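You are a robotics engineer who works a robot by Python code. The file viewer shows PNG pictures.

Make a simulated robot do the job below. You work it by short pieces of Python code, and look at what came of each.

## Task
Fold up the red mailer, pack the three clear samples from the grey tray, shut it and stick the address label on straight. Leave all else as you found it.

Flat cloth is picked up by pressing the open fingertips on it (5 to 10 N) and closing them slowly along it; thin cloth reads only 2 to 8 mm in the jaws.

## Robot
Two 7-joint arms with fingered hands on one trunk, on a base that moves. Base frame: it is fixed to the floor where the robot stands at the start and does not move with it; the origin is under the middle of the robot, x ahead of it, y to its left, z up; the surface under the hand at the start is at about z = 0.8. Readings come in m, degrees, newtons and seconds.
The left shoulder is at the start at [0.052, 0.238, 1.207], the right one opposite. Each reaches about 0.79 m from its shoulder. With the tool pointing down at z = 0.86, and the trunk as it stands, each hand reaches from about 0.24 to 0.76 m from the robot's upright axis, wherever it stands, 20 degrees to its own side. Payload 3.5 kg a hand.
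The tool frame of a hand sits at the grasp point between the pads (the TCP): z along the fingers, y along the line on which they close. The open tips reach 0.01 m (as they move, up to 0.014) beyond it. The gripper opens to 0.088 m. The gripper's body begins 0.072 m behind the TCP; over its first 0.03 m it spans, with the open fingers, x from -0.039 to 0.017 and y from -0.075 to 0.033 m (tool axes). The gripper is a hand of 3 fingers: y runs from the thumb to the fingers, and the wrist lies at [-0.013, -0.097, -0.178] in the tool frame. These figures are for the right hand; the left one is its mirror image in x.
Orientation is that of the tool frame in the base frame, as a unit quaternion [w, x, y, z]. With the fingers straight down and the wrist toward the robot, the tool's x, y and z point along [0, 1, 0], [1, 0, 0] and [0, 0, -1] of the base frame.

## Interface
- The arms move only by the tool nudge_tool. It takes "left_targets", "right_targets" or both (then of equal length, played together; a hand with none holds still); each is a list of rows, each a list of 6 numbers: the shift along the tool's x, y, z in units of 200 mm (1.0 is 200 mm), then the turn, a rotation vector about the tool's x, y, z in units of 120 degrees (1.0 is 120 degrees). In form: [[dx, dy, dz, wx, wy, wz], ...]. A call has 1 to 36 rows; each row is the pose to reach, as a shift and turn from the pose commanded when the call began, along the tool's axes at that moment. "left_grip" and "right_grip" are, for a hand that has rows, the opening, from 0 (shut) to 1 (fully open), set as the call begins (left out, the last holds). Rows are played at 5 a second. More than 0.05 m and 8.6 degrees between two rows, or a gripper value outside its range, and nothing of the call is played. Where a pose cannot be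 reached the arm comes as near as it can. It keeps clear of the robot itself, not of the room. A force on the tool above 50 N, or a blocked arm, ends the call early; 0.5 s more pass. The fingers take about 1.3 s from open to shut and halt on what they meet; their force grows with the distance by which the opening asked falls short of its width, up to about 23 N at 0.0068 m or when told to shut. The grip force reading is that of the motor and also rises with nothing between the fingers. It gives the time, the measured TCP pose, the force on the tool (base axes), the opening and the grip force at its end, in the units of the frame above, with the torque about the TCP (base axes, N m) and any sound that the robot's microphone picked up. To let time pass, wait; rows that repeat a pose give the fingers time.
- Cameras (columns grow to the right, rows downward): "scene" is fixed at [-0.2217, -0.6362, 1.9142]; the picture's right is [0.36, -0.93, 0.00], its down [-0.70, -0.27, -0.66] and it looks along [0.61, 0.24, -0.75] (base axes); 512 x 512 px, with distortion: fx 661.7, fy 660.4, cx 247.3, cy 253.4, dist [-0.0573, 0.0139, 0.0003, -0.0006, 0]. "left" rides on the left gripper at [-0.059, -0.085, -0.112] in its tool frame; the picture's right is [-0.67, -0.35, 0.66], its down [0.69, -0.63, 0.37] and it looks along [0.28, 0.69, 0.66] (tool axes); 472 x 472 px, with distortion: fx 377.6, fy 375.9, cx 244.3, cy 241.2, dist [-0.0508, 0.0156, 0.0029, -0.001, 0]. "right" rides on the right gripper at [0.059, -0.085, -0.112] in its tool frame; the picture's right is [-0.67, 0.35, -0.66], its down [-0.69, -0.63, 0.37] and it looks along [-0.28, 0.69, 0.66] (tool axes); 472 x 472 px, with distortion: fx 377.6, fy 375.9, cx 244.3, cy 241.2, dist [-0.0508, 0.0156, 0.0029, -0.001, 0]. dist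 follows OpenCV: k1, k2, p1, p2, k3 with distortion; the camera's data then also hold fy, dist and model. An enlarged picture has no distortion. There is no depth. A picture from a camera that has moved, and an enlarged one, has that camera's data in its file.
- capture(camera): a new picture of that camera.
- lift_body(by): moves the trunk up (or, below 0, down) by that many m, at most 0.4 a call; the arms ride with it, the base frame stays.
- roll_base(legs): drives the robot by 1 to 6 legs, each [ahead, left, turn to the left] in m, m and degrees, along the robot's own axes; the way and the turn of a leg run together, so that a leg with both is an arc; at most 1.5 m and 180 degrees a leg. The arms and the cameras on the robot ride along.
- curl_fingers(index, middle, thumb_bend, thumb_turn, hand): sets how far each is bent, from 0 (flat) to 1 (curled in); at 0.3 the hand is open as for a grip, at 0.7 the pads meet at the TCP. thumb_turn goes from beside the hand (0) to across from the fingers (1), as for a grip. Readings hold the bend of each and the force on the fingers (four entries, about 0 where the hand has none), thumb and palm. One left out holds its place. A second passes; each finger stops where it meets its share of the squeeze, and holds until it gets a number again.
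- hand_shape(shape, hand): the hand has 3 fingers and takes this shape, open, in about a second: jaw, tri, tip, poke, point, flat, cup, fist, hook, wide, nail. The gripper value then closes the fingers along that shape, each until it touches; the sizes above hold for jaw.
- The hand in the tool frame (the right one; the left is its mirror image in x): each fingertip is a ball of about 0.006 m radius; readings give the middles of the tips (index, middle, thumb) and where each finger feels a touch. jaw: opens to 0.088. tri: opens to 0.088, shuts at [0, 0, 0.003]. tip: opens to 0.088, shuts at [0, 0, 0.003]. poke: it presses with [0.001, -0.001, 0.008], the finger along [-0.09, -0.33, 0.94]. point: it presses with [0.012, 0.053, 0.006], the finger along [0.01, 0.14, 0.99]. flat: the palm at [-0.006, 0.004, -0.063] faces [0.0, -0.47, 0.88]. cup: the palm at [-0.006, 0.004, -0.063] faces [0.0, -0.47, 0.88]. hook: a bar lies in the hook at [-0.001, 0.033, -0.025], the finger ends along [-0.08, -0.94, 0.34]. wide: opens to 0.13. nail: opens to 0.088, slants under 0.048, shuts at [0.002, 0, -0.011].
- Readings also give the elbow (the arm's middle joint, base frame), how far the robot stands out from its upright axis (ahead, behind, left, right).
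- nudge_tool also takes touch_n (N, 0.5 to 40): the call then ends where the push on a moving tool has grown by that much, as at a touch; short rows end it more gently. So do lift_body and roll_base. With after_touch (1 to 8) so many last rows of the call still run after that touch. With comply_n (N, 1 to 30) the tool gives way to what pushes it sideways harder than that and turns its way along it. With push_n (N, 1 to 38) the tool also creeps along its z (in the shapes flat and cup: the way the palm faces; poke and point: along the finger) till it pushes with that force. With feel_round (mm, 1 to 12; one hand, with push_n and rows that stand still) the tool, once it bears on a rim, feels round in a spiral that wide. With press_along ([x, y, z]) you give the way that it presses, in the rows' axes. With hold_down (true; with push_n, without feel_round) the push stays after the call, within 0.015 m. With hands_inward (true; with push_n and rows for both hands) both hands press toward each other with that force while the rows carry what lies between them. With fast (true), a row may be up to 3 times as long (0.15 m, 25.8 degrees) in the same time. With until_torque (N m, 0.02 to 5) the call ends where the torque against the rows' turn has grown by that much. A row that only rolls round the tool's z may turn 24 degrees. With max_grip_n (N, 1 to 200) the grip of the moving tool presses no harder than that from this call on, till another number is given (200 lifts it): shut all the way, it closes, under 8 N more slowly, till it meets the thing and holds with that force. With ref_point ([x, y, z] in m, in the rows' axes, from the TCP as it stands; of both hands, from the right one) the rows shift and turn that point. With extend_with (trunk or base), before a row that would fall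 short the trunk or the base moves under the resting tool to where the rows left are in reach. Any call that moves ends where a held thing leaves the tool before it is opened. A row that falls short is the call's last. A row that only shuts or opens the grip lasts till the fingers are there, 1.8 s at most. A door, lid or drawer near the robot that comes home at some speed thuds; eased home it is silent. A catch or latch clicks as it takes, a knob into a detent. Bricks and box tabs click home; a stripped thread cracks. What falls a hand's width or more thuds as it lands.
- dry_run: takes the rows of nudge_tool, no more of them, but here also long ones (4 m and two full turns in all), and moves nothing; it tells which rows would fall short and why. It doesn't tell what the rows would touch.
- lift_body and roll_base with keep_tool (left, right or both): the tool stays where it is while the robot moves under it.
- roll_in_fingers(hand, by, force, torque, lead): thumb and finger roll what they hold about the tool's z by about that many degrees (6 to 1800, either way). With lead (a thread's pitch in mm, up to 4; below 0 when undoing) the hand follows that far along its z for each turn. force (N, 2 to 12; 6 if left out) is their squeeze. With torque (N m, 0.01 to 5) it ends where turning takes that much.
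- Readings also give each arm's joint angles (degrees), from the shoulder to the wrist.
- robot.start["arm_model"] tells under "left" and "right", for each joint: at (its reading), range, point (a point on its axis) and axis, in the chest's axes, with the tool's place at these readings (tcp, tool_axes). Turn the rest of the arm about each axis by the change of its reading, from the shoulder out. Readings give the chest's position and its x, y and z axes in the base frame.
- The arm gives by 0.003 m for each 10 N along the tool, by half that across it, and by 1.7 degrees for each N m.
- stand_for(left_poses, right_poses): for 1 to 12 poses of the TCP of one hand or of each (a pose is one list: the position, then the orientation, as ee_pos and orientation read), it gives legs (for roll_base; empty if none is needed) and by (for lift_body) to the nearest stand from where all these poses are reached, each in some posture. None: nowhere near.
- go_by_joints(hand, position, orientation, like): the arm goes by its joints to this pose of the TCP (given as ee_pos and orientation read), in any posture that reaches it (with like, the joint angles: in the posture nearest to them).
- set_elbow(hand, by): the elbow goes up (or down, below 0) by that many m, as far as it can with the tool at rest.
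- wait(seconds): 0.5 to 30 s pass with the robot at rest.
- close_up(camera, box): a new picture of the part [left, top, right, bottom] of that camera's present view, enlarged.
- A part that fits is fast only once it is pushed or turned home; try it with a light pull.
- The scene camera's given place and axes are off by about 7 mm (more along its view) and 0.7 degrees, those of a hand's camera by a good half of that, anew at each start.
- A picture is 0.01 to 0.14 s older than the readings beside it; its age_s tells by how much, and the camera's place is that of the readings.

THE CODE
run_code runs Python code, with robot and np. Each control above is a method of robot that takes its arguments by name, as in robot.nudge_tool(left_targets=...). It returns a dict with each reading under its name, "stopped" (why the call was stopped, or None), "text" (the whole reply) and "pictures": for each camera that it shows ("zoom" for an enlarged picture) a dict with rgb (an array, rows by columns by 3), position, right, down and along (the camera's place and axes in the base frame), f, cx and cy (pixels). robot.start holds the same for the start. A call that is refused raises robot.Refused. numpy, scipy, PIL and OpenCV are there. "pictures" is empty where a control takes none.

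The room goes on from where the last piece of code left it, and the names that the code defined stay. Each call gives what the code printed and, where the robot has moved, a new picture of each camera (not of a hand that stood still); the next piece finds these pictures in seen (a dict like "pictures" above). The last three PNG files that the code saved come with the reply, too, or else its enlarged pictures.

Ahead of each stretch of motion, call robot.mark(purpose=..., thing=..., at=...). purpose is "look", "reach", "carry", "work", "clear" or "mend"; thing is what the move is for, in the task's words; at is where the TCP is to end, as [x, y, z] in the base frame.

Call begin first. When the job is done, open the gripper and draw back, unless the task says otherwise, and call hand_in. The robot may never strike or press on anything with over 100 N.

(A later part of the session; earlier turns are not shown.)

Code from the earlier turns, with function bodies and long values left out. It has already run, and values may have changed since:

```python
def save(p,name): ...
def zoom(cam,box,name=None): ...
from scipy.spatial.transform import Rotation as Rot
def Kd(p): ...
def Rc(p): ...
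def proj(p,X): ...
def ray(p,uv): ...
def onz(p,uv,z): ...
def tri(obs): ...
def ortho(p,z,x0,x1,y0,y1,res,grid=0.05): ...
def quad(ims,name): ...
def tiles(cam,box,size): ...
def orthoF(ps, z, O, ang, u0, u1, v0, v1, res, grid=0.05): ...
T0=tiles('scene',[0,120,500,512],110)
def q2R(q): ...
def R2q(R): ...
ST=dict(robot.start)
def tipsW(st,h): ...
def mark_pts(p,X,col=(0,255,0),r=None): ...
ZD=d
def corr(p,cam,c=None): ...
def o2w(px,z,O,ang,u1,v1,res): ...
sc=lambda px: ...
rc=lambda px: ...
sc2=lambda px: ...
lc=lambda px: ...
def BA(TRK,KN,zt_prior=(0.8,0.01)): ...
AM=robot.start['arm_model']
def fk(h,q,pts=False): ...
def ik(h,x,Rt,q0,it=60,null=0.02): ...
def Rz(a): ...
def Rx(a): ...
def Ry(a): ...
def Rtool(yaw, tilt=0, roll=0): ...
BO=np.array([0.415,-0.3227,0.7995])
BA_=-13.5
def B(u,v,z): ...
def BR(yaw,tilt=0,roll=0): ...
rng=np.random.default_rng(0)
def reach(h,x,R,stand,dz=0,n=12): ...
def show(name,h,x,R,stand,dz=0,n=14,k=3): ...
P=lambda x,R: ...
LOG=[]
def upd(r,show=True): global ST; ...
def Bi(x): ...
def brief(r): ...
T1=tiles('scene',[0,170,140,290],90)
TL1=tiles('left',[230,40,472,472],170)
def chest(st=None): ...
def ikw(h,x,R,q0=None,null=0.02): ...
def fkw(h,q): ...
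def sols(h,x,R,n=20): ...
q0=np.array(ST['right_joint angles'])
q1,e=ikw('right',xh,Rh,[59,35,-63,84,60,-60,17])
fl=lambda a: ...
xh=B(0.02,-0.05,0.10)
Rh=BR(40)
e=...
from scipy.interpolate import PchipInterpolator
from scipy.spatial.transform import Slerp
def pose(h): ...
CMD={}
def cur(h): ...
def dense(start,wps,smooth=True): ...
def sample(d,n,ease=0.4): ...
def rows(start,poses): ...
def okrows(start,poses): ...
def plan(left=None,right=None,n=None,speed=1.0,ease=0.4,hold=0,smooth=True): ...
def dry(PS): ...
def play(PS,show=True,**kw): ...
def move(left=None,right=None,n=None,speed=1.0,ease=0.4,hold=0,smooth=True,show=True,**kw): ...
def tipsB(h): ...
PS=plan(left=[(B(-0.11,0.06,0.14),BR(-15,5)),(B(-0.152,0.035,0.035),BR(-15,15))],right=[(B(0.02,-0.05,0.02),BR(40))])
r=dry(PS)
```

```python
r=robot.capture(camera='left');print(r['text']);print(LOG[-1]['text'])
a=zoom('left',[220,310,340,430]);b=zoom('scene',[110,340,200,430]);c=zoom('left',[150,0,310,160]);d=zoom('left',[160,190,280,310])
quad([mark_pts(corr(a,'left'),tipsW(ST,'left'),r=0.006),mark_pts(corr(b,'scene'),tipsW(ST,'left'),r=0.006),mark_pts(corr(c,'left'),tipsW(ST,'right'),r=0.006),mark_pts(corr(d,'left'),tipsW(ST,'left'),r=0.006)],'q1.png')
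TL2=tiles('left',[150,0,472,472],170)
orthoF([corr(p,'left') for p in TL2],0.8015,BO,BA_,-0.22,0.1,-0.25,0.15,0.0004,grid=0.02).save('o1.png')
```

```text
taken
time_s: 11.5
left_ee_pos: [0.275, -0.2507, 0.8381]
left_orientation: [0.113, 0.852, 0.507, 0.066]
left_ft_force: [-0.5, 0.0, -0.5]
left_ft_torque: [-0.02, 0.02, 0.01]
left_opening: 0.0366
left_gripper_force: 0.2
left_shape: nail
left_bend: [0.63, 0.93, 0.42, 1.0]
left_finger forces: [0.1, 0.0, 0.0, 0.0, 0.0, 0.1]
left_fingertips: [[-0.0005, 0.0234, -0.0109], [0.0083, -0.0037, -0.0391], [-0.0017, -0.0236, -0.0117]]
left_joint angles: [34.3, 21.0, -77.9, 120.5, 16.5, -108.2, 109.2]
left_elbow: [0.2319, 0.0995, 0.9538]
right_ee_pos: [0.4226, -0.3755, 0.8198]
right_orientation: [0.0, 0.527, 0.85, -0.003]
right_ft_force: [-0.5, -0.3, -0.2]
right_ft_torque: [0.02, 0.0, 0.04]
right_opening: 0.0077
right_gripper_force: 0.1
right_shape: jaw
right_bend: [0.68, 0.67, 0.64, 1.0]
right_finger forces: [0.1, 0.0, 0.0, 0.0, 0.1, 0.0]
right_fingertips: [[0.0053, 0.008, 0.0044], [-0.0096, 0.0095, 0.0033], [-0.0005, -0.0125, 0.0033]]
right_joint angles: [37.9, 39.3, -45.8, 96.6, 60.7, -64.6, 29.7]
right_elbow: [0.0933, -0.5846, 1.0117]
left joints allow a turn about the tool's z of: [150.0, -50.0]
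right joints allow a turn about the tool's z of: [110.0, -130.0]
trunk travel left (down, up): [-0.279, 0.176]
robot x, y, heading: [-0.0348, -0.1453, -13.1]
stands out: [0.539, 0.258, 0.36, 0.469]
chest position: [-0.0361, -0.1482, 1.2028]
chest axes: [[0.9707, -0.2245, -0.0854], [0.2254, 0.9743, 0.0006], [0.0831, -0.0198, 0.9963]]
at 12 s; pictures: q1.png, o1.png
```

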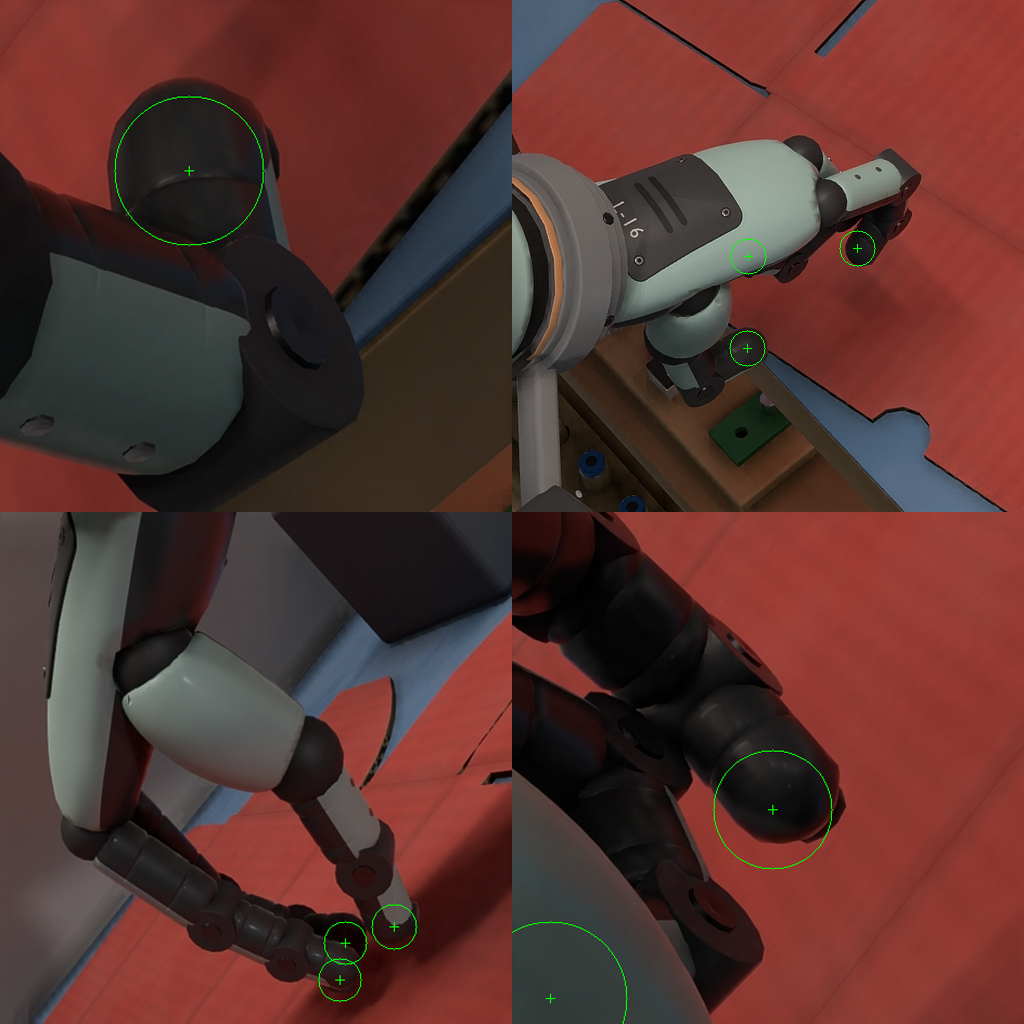

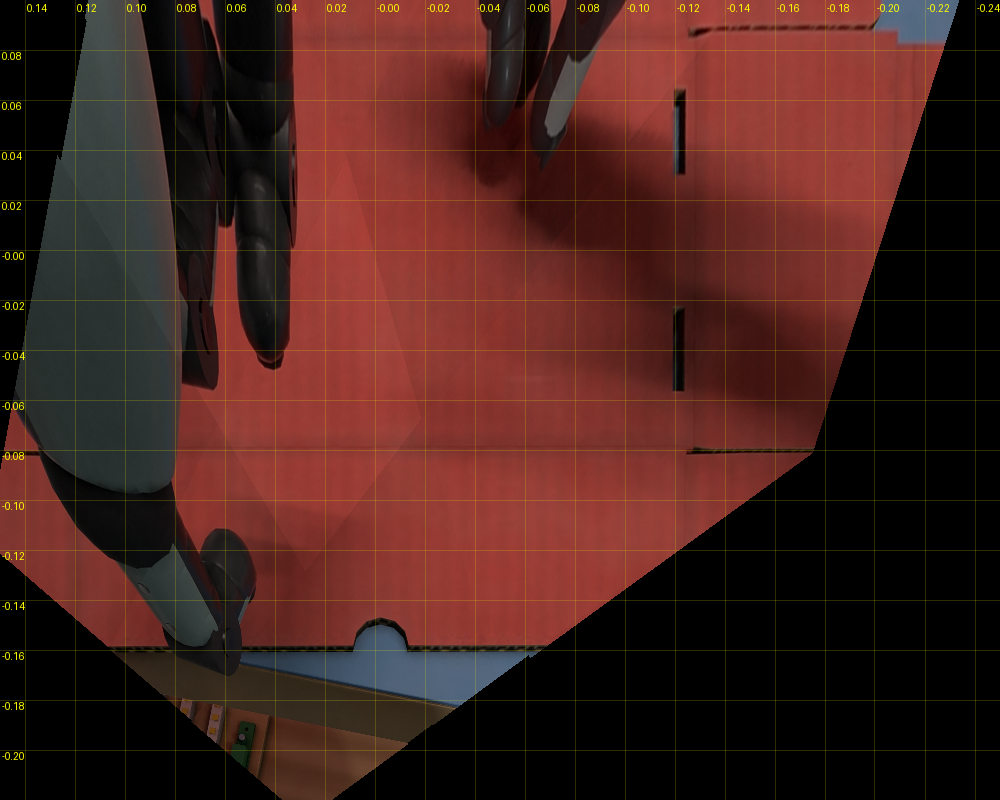

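```python
k=512/472
def toT(h,X):
    p,R=pose(h);return R.T@(X-p)
X,e=tri([(corr(a,'left'),(298/k,325/k)),(corr(b,'scene'),(706-512,391))]);print('IP disc',toT('left',X).round(4),Bi(X).round(4),e)
X,e=tri([(corr(d,'left'),((838-512)/k,(820-512)/k)),(corr(b,'scene'),(868-512,252))]);print('idx nail',toT('left',X).round(4),e)
# thumb nail in the jaw shape at the start, seen by its own camera
p=corr(ZD,'left');st0=robot.start;R0=q2R(st0['left_orientation']);p0=np.array(st0['left_ee_pos'])
for uv in [(232,1412),(365,1385),(300,1430),(300,1385)]:
    v=ray(p,(uv[0]/k,(uv[1]-1024)/k))[0];o=R0.T@(p['position']-p0);v=R0.T@v
    print([(o+v*((yy-o[1])/v[1])).round(4).tolist() for yy in(-0.054,-0.056)])
z1=zoom('scene',[135,372,170,407]);z2=zoom('left',[240,100,300,160]);z3=zoom('right',[190,280,280,370]);z4=zoom('left',[190,215,260,285])
quad([z1,z2,z3,z4],'q1.png')
```

```text
IP disc [-0.0068 -0.0414 -0.0169] [-0.1975  0.0423  0.0442] [array([-6.2,  3.3]), array([1.1, 1.2])]
idx nail [-0.0009  0.0251 -0.0021] [array([-8. ,  3.8]), array([2. , 2.3])]
[[0.0065, -0.054, 0.0034], [0.0027, -0.056, -0.0037]]
[[0.0031, -0.054, 0.0155], [-0.0006, -0.056, 0.0076]]
[[0.0088, -0.054, 0.0153], [0.0048, -0.056, 0.0074]]
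[[0.0032, -0.054, 0.0071], [-0.0004, -0.056, -0.0003]]
at 12 s; pictures: q1.png
```

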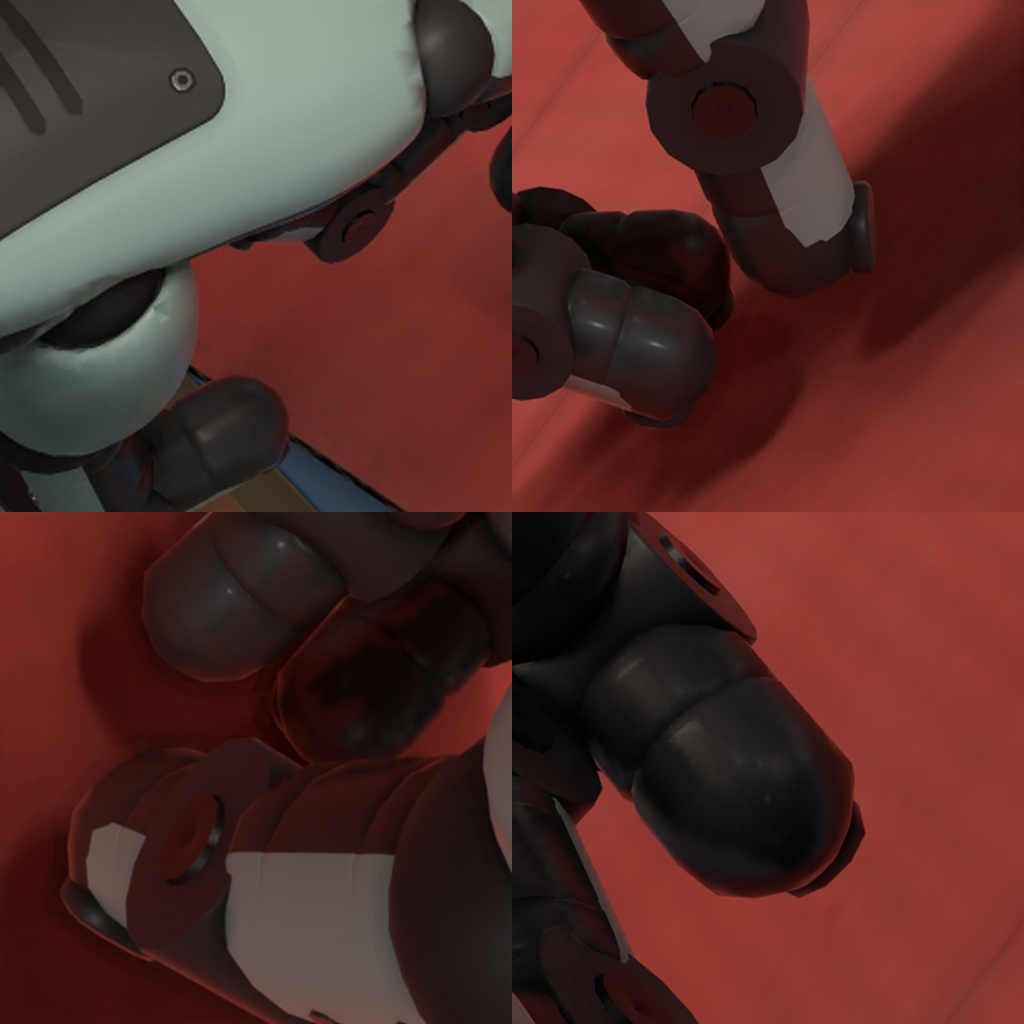

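```python
def tipPose(h,i,X,R): return (np.array(X)-R@np.array(ST[h+'_fingertips'][i]),R)
robot.mark(purpose='reach',thing='red mailer (front wall)',at=fl(B(-0.143,0.02,0.0)))
upd(robot.curl_fingers(index=0.93,hand='left'),False);print(ST['left_fingertips'],ST['left_bend'])
RL=BR(-10,-3)
move(left=[tipPose('left',2,B(-0.168,0.024,0.016),RL)],right=[(B(0.02,-0.07,0.016),BR(50))],speed=0.6,hold=1)
print(tipsB('left').round(4),tipsB('right').round(4))
robot.mark(purpose='work',thing='red mailer (hold the base down)',at=fl(B(0.02,-0.07,0.011)))
r=move(right=[cur('right')],n=5,push_n=10,hold_down=True)
print(tipsB('right').round(4))
robot.mark(purpose='reach',thing='red mailer (front wall)',at=fl(B(-0.143,0.02,0.0)))
r=move(left=[tipPose('left',2,B(-0.168,0.024,0.002),RL)],n=7,ease=0,touch_n=2.5)
print(tipsB('left').round(4),ST['left_fingertips'])
```

```text
[[-0.0046, -0.0059, -0.0313], [0.0083, -0.0037, -0.0391], [-0.0001, -0.0245, -0.0121]] [0.88, 0.93, 0.42, 1.0]
t 14.4 stopped: None
  left box [-0.1465  0.0207  0.0052] F [-0.6  0.2  0.5] op 0.0138 ff [0.0, 0.1, 0.1, 0.1, 0.0, 0.1] q [34, 12, -67, 108, 37, -114, 106]
  right box [ 0.0194 -0.0708  0.017 ] F [0.3 0.7 0.2] op 0.0 ff [0.0, 0.0, 0.0, 0.0, 0.0, 0.0] q [39, 43, -47, 94, 73, -59, 11]
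  | left joints allow a turn about the tool's z of: [210.0, -30.0]
  | right joints allow a turn about the tool's z of: [120.0, -230.0]
  err left 0.0033 0.4 rows 6
  err right 0.0014 0.2 rows 6
[[-0.1566  0.018   0.0441]
 [-0.1464  0.0292  0.0444]
 [-0.1708  0.0239  0.0185]] [[ 0.014  -0.0692  0.0149]
 [ 0.0264 -0.0751  0.0158]
 [ 0.0213 -0.0707  0.0179]]
t 15.5 stopped: None
  left box [-0.147   0.021   0.0054] F [ 0.1 -0.2  0.4] op 0.0138 ff [0.1, 0.0, 0.0, 0.1, 0.1, 0.0] q [34, 12, -67, 108, 37, -113, 106]
  right box [ 0.0194 -0.069   0.0118] F [ 0.8 -1.1 11.7] op 0.0 ff [0.0, 0.0, 0.0, 0.0, 0.1, 0.0] q [39, 43, -47, 92, 72, -58, 10]
  | left_mean force: [0.02, -0.11, 0.23]
  | right_mean force: [0.33, -0.97, 6.11]
  | right joints allow a turn about the tool's z of: [120.0, -120.0]
  err right 0.0044 0.2 rows 5
[[ 0.014  -0.0673  0.0097]
 [ 0.0252 -0.0741  0.0094]
 [ 0.0202 -0.0701  0.0116]]
t 17.6 stopped: stopped in row 7 (left hand): the force on the tool changed by as much as was asked; the commanded pose now lies on the row's line, as far along as the tool got
  left box [-0.1446  0.0205 -0.0052] F [-0.3  0.   2.5] op 0.0135 ff [0.1, 0.1, 0.0, 0.0, 1.0, 0.0] q [34, 13, -69, 107, 36, -110, 106]
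  right box [ 0.0194 -0.069   0.0118] F [1.  0.1 8.2] op 0.0 ff [0.1, 0.1, 0.0, 0.1, 0.0, 0.0] q [39, 43, -47, 92, 72, -58, 10]
  | left_touch: [-, -, [0.0028, -0.0198, -0.0055]]
  | left joints allow a turn about the tool's z of: [80.0, -30.0]
  | stopped in row 7 (left hand): the force on the tool changed by as much as was asked; the commanded pose now lies on the row's line, as far along as the tool got
  err left 0.006 0.2 rows 7
[[-0.1548  0.0178  0.0337]
 [-0.1446  0.029   0.034 ]
 [-0.1689  0.0237  0.008 ]] [[-0.0045, -0.0118, -0.0383], [0.0083, -0.0037, -0.0391], [-0.0011, -0.0252, -0.0118]]
at 18 s; pictures: scene, right, left
```

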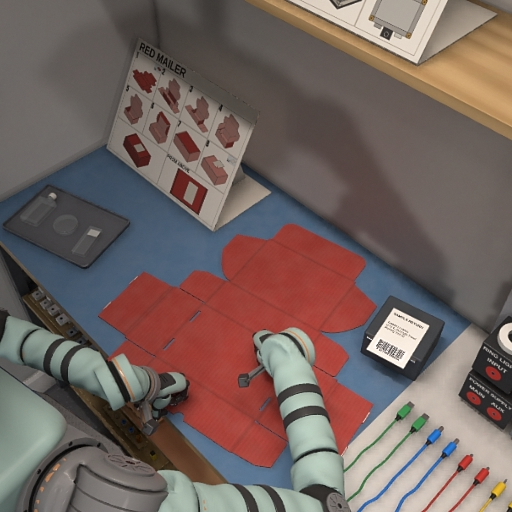

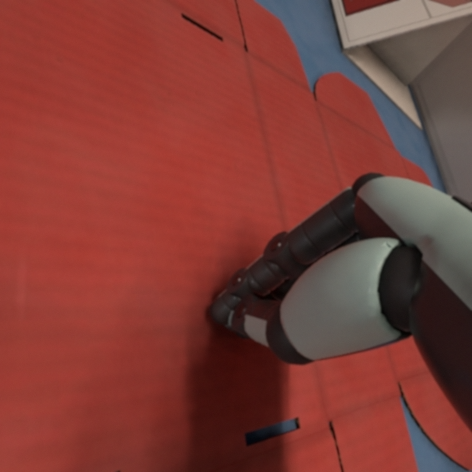

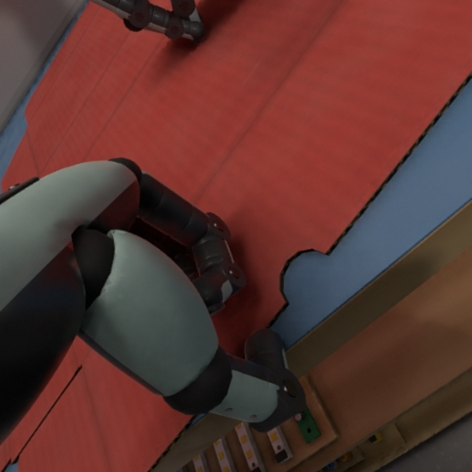

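```python
BO=np.array([0.415,-0.3227,0.801])
def touchB(h):
    p,R=pose(h);return [None if t is None or t=='-' else Bi(p+R@np.array(t)).round(4) for t in ST.get(h+'_touch',[])] 
print(ST.get('left_touch'))
robot.mark(purpose='work',thing='red mailer (front wall)',at=fl(B(-0.134,0.02,-0.007)))
p,R=pose('left')
r=move(left=[(p+Rz(BA_)@np.array([0.011,0,-0.001]),R)],n=10,ease=0,touch_n=4)
print(tipsB('left').round(4),ST['left_fingertips'],r.get('left_touch'))
zoom('left',[220,290,320,390],'z1.png');
```

```text
[None, None, [0.0028, -0.0198, -0.0055]]
t 19.2 stopped: stopped in row 6 (left hand): the force on the tool changed by as much as was asked; the commanded pose now lies on the row's line, as far along as the tool got
  left box [-0.1403  0.0215 -0.0075] F [-0.4  0.   1.4] op 0.0143 ff [0.0, 0.0, 0.1, 0.0, 2.7, 0.0] q [35, 13, -69, 106, 36, -110, 105]
  right box [ 0.0194 -0.0689  0.0103] F [ 0.2 -0.9 10.1] op 0.0 ff [0.0, 0.1, 0.1, 0.0, 0.0, 0.0] q [39, 43, -47, 92, 72, -58, 10]
  | left_touch: [-, -, [0.0019, -0.0201, -0.0055]]
  | left joints allow a turn about the tool's z of: [80.0, -30.0]
  | stopped in row 6 (left hand): the force on the tool changed by as much as was asked; the commanded pose now lies on the row's line, as far along as the tool got
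  err left 0.0068 0.0 rows 10
[[-0.1506  0.0188  0.0314]
 [-0.1403  0.03    0.0317]
 [-0.164   0.0257  0.0058]] [[-0.0045, -0.0118, -0.0383], [0.0083, -0.0037, -0.0391], [-0.0001, -0.0248, -0.0119]] [None, None, [0.0019, -0.0201, -0.0055]]
at 19 s; pictures: scene, left, z1.png
```

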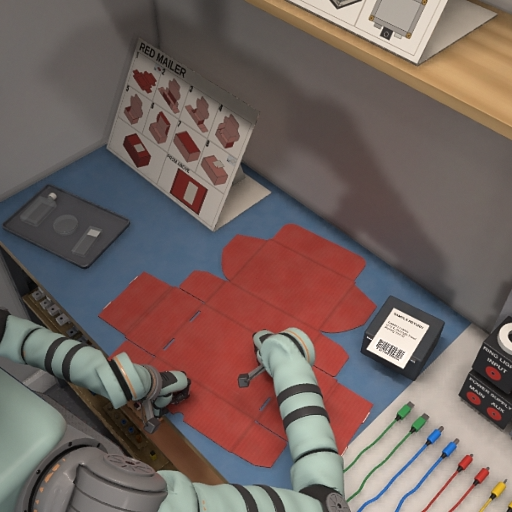

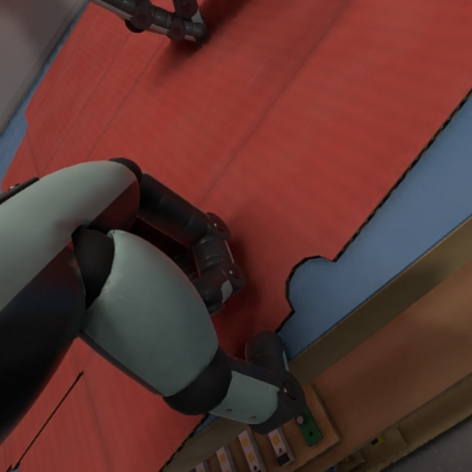

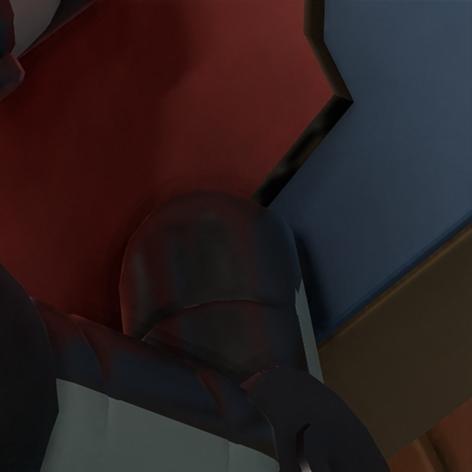

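```python
p,R=pose('left')
r=move(left=[(p+Rz(BA_)@np.array([0.005,0,-0.0005]),R)],n=6,ease=0,hold=2,touch_n=7)
print(tipsB('left').round(4),ST['left_fingertips'],r.get('left_touch'))
zoom('left',[220,240,370,390],'z1.png');
```

```text
t 21.1 stopped: stopped in row 7 (left hand): the force on the tool changed by as much as was asked; the commanded pose now lies on the row's line, as far along as the tool got
  left box [-0.1396  0.0208 -0.007 ] F [-4.7  2.1  2.3] op 0.015 ff [0.0, 0.1, 0.0, 0.1, 5.3, 0.0] q [35, 13, -68, 106, 36, -110, 105]
  right box [ 0.0194 -0.069   0.0103] F [ 1.3 -1.  10.8] op 0.0 ff [0.1, 0.0, 0.0, 0.0, 0.1, 0.0] q [39, 43, -47, 92, 72, -58, 10]
  | left_touch: [-, -, [0.0025, -0.0211, -0.006]]
  | left joints allow a turn about the tool's z of: [80.0, -30.0]
  | stopped in row 7 (left hand): the force on the tool changed by as much as was asked; the commanded pose now lies on the row's line, as far along as the tool got
  err left 0.0045 0.3 rows 8
[[-0.1497  0.0182  0.032 ]
 [-0.1395  0.0293  0.0322]
 [-0.1649  0.0247  0.0059]] [[-0.0045, -0.0118, -0.0383], [0.0083, -0.0037, -0.0391], [-0.0006, -0.0263, -0.0113]] [None, None, [0.0025, -0.0211, -0.006]]
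at 21 s; pictures: scene, z1.png
```

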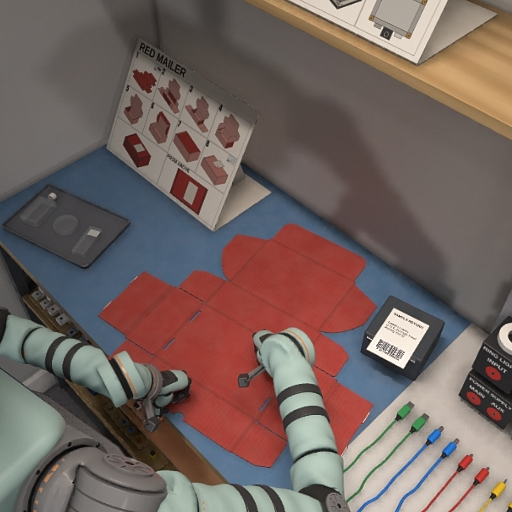

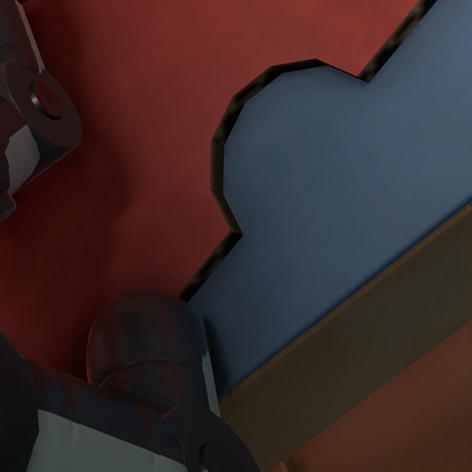

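```python
p,R=pose('left');pL0=p.copy()
def arcF(th,pre): # displacement of the front edge
    return Rz(BA_)@np.array([0.081-(0.081-pre)*np.cos(np.radians(th)),0,(0.081-pre)*np.sin(np.radians(th))])
r=move(left=[(p+arcF(0.3,0.0015),R),(p+arcF(4,0.0015),R),(p+arcF(10,0.0015),R)],n=10,ease=0.3,hold=2)
print(tipsB('left').round(4),ST['left_fingertips'],r.get('left_touch'))
```

```text
t 23.5 stopped: None
  left box [-0.1365  0.0209  0.0071] F [ 0.8 -0.5 -0.1] op 0.014 ff [0.1, 0.1, 0.0, 0.0, 0.1, 0.1] q [35, 13, -66, 108, 38, -112, 105]
  right box [ 0.0198 -0.0688  0.0103] F [ 1.6 -1.2 10.6] op 0.0 ff [0.1, 0.0, 0.0, 0.1, 0.1, 0.0] q [39, 43, -47, 92, 72, -58, 10]
  | left_mean force: [-0.2, -0.1, 0.28]
  | right_mean force: [1.04, -0.88, 10.61]
  | left joints allow a turn about the tool's z of: [310.0, -30.0]
  err left 0.0006 0.1 rows 12
[[-0.1466  0.0183  0.0461]
 [-0.1363  0.0295  0.0463]
 [-0.1601  0.0235  0.0209]] [[-0.0045, -0.0118, -0.0383], [0.0083, -0.0037, -0.0391], [-0.0016, -0.0245, -0.0123]] None
at 24 s; pictures: scene, left
```

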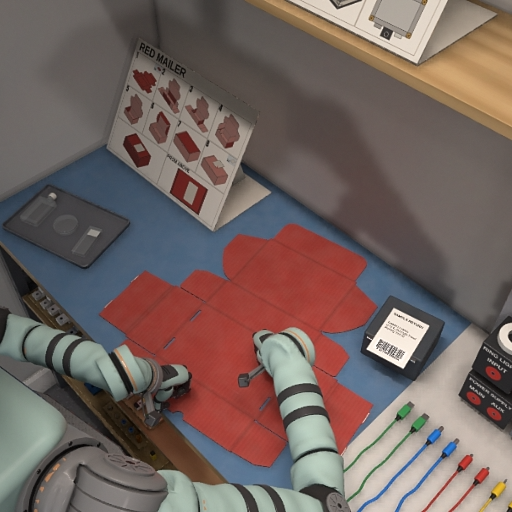

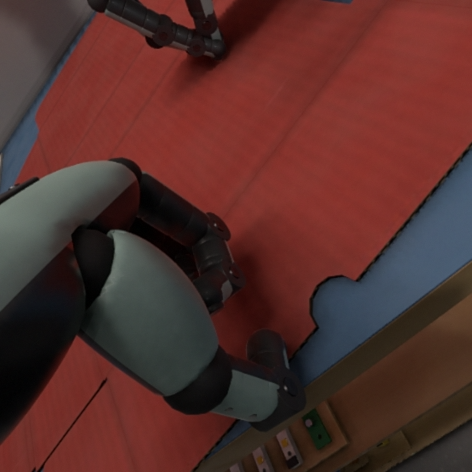

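```python
RR=robot.capture(camera='right')['pictures']['right'];LL=robot.capture(camera='left')['pictures']['left']
def zat(cam,X,size,p=None):
    p=p or robot.capture(camera=cam)['pictures'][cam]
    u=proj(corr(p,cam),X)[0];W=p['rgb'].shape[0]
    x=int(np.clip(u[0]-size/2,0,W-size));y=int(np.clip(u[1]-size/2,0,W-size))
    return corr(zoom(cam,[x,y,x+size,y+size]),cam)
print(proj(corr(RR,'right'),[B(0.2,0.16,0),B(0.08,0.19,0),B(0.3,0.15,0)]))
quad([zat('right',B(0.19,0.15,0),80,RR),zat('right',B(0.08,0.17,0),80,RR),zat('left',B(-0.16,0,0),120,LL),zat('left',B(-0.08,-0.15,0),120,LL),zat('scene',B(0.2,0.16,0),50),zat('scene',B(0.2,-0.16,0),50)],'q1.png')
```

```text
[[332.54274983  80.57970068]
 [233.9834842   -8.90755962]
 [385.78881431 123.25134606]]
at 24 s; pictures: q1.png
```

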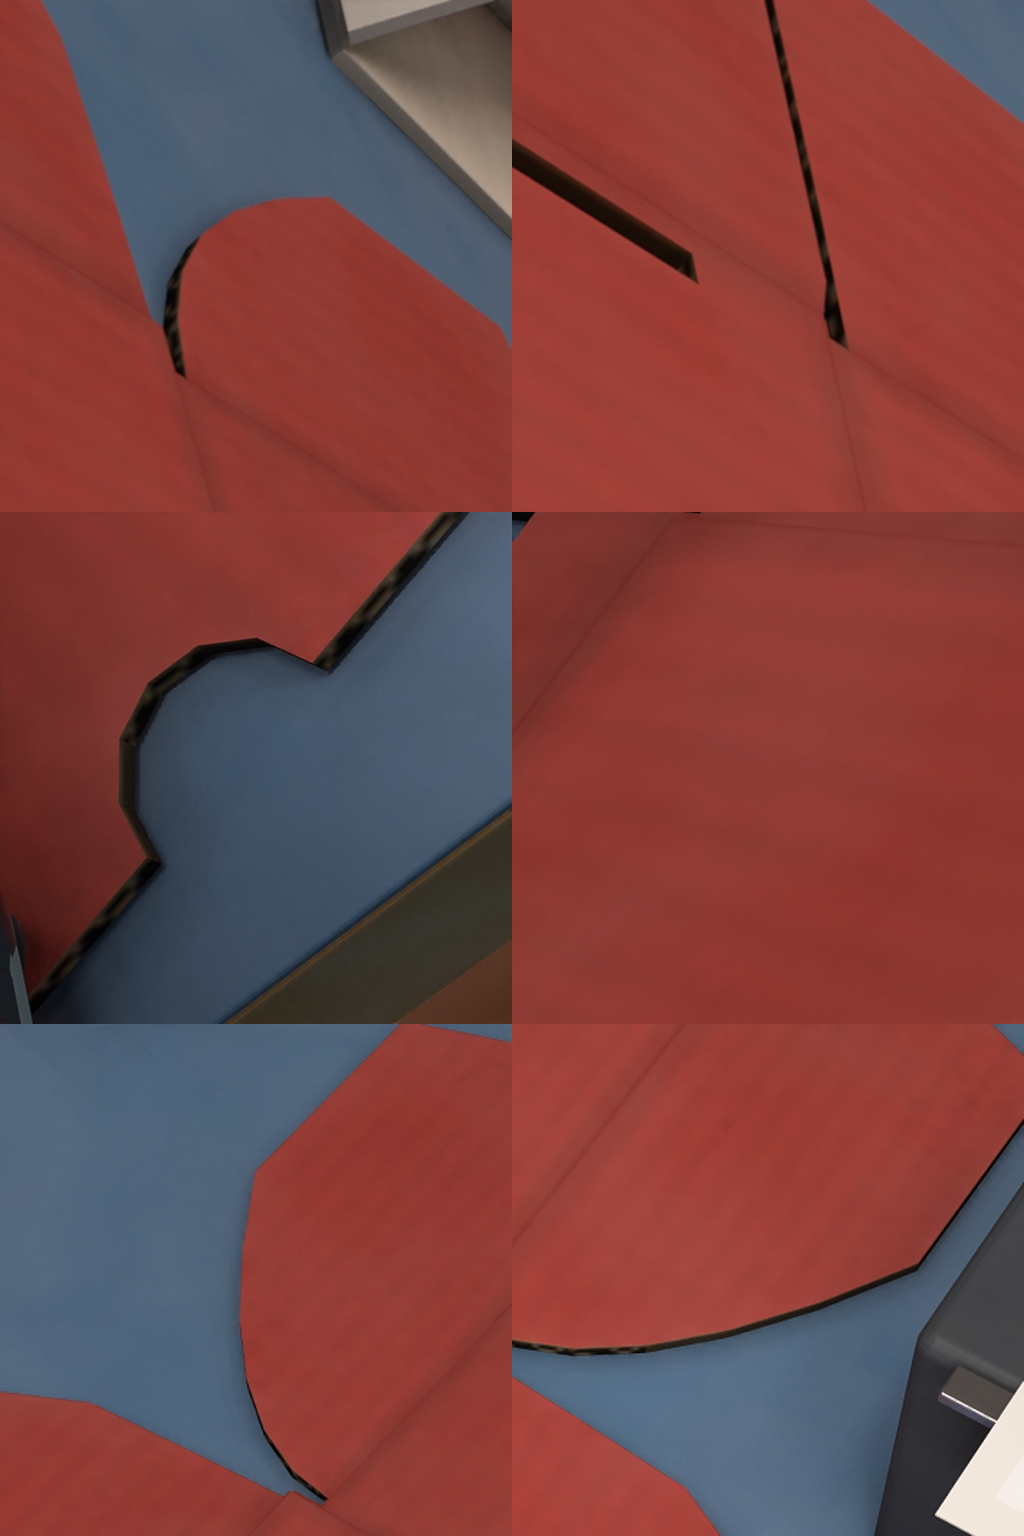

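```python
robot.mark(purpose='carry',thing='red mailer (to the table edge)',at=[0.311,-0.329,0.811])
r=upd(robot.roll_base(legs=[[-0.088,0.127,-11.5]]));CMD.clear()
print(r['robot x, y, heading'])
```

```text
t 25.3 stopped: None
  left box [-0.226   0.0868  0.0059] F [ 0.1 -0.6 -0.6] op 0.014 ff [0.0, 0.1, 0.0, 0.1, 0.0, 0.1] q [35, 13, -66, 108, 38, -112, 105]
  right box [-0.0916 -0.0315  0.0095] F [-0.  -0.8 10. ] op 0.0 ff [0.1, 0.0, 0.0, 0.1, 0.1, 0.1] q [39, 43, -47, 92, 72, -58, 10]
[-0.0744, -0.0009, -24.6]
at 25 s; pictures: scene, right, left
```

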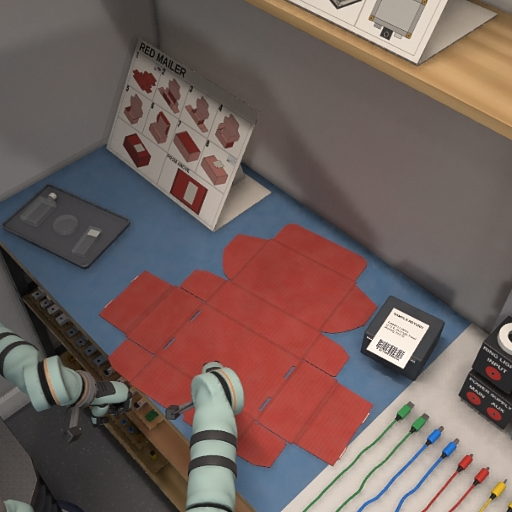

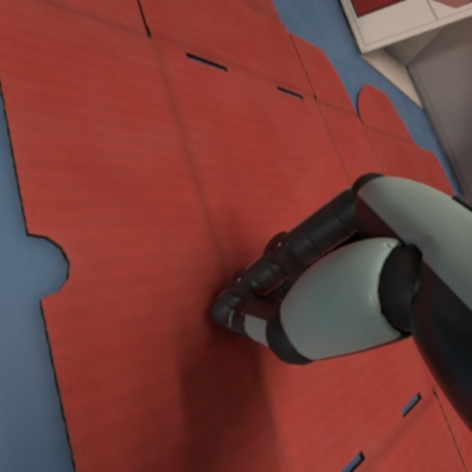

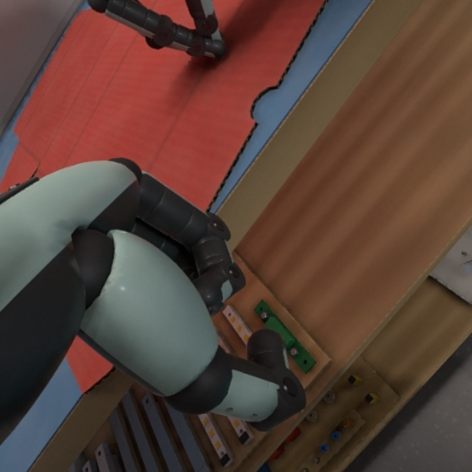

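```python
print(LOG[-4].get('right_touch'),ST.get('right_touch'))
robot.mark(purpose='mend',thing='red mailer (base panel)',at=fl(B(0.01,-0.03,0.0)))
p,R=pose('right')
move(right=[(p+[0,0,0.012],R),(B(-0.04,-0.03,0.025),BR(55)),(B(0.01,-0.03,0.02),BR(65))],speed=0.7,show=False)
upd(robot.hand_shape(shape='wide',hand='right'),False);print(ST['right_fingertips'],tipsB('right').round(4))
r=move(right=[(B(0.01,-0.03,0.001),BR(65))],n=3,show=False)
r=move(right=[cur('right')],n=5,push_n=7,hold_down=True)
print(ST['right_fingertips'],tipsB('right').round(4))
```

```text
None None
[[0.005, 0.067, -0.0089], [-0.0087, 0.0661, -0.0079], [-0.0013, -0.0675, -0.0097]] [[ 0.0358  0.0314  0.028 ]
 [ 0.0479  0.0248  0.0271]
 [-0.0152 -0.0933  0.0294]]
t 30.6 stopped: None
  left box [-0.2269  0.086   0.0071] F [-0.  -0.4  0.6] op 0.014 ff [0.0, 0.0, 0.0, 0.1, 0.0, 0.0] q [35, 13, -66, 108, 38, -112, 105]
  right box [ 0.0118 -0.0328 -0.0055] F [-1.  -1.1  5.4] op 0.1301 ff [0.1, 3.8, 0.0, 0.0, 1.5, 0.1] q [60, 20, -42, 33, 108, -71, -54]
  | left_mean force: [0.18, -0.25, 0.29]
  | right_mean force: [-0.14, -0.76, 1.98]
  | right_touch: [-, [-0.0081, 0.0752, -0.0058], [-0.0004, -0.0712, -0.0084]]
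  | right joints allow a turn about the tool's z of: [140.0, 0.0]
  err right 0.0073 0.5 rows 5
[[0.0049, 0.0701, -0.0117], [-0.009, 0.0708, -0.0118], [0.0002, -0.0705, -0.013]] [[ 0.0369  0.0327  0.0068]
 [ 0.0498  0.0275  0.0069]
 [-0.0183 -0.0966  0.0069]]
at 31 s; pictures: scene, right
```

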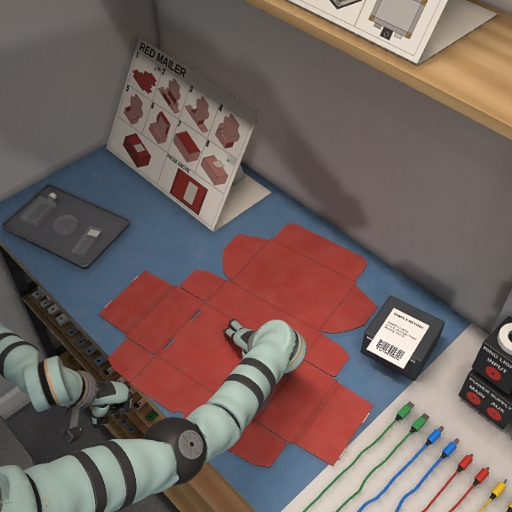

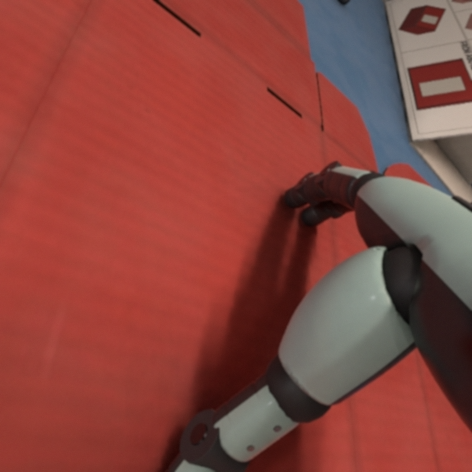

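```python
print(ST['right_bend'])
upd(robot.curl_fingers(index=0.05,middle=0.05,hand='right'));CMD.pop('right',None);print(ST['right_fingertips'],ST['right_bend'],tipsB('right').round(4))
```

```text
[0.13, 0.15, 0.0, 1.0]
t 31.7 stopped: None
  left box [-0.2271  0.0861  0.0071] F [0.7 0.6 0.6] op 0.014 ff [0.0, 0.1, 0.0, 0.0, 0.1, 0.0] q [35, 13, -66, 108, 38, -112, 105]
  right box [ 0.0112 -0.0318 -0.0051] F [-0.6 -1.4  7.4] op 0.1339 ff [0.0, 5.3, 0.1, 0.0, 1.2, 0.0] q [61, 20, -42, 32, 109, -71, -54]
  | left_mean force: [0.02, 0.04, 0.13]
  | right_mean force: [-0.63, -0.86, 5.43]
  | right_touch: [-, [-0.0099, 0.0793, -0.0062], [0.0007, -0.0714, -0.007]]
[[0.0087, 0.0764, -0.0166], [-0.0095, 0.0762, -0.0097], [0.0002, -0.0705, -0.013]] [0.03, 0.11, 0.0, 1.0] [[ 0.0355  0.041   0.0125]
 [ 0.052   0.0331  0.0057]
 [-0.0189 -0.0957  0.0069]]
at 32 s; pictures: scene, right
```

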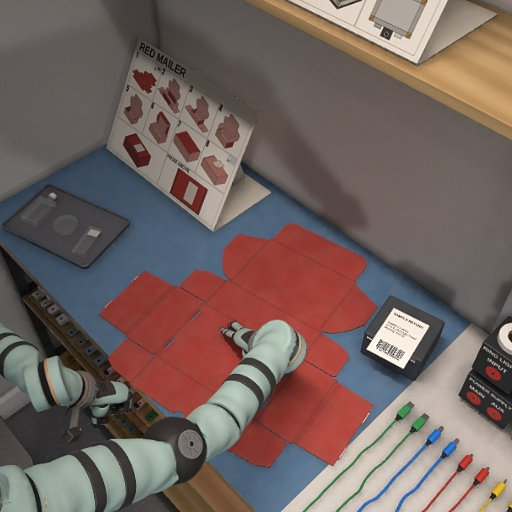

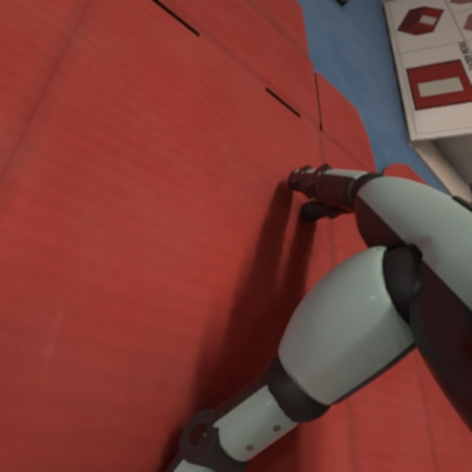

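```python
BOF=np.array([0.3216,-0.2577,0.801]);BAF=-24.7
pH,RH=pose('right');loc=Bi(pH)
def dragpose(t):
    o=BO+(BOF-BO)*t;a=BA_+(BAF-BA_)*t
    return (o+Rz(a)@loc,Rz(a-BA_)@RH)
robot.mark(purpose='carry',thing='red mailer (to the table edge)',at=fl(dragpose(1)[0]))
r=move(right=[dragpose(0.25)],n=6,push_n=7,hold_down=True)
print(ST['right_fingertips'],ST['right_bend'])
```

```text
t 33.3 stopped: stopped in row 6 (right hand): the held thing left the tool; the commanded pose is now the measured one
  left box [-0.2262  0.0867  0.0064] F [-0.6  0.1 -0.1] op 0.014 ff [0.0, 0.0, 0.0, 0.1, 0.0, 0.0] q [35, 13, -66, 108, 38, -113, 105]
  right box [-0.0086 -0.0258 -0.0055] F [ 0.6 -0.5  1.8] op 0.1336 ff [0.1, 0.1, 0.0, 0.0, 1.4, 0.1] q [55, 26, -44, 49, 104, -68, -43]
  | right_touch: [-, -, [0.0001, -0.071, -0.0077]]
  | right joints allow a turn about the tool's z of: [150.0, -20.0]
  | stopped in row 6 (right hand): the held thing left the tool; the commanded pose is now the measured one
  err right 0.0091 1.2 rows 6
[[0.0087, 0.0764, -0.0166], [-0.0098, 0.0841, -0.015], [0.0002, -0.0705, -0.013]] [0.03, 0.05, 0.0, 1.0]
at 33 s; pictures: scene, right
```

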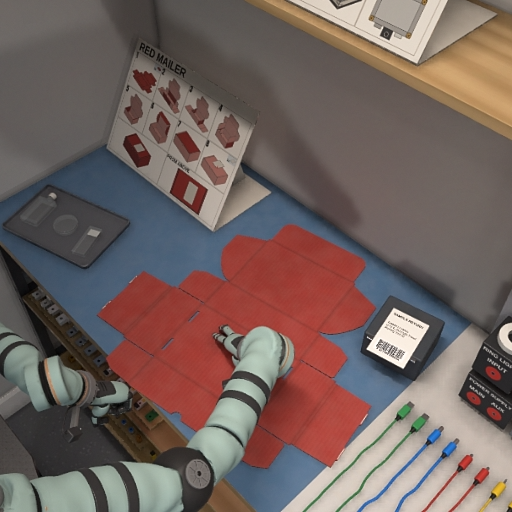

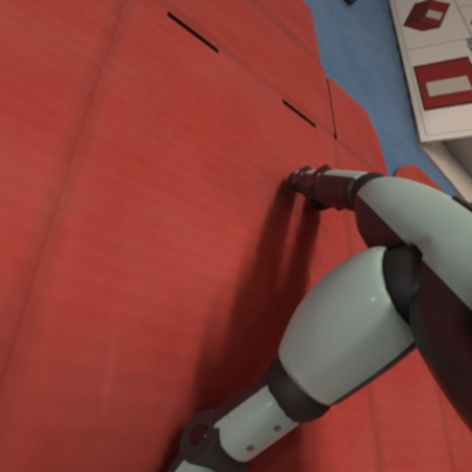

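```python
orthoF([corr(p,'scene') for p in T0],0.803,BO,BA_,-0.18,0.40,-0.31,0.31,0.0005,grid=0.02).save('o1.png')
```

```text
at 33 s; pictures: o1.png
```

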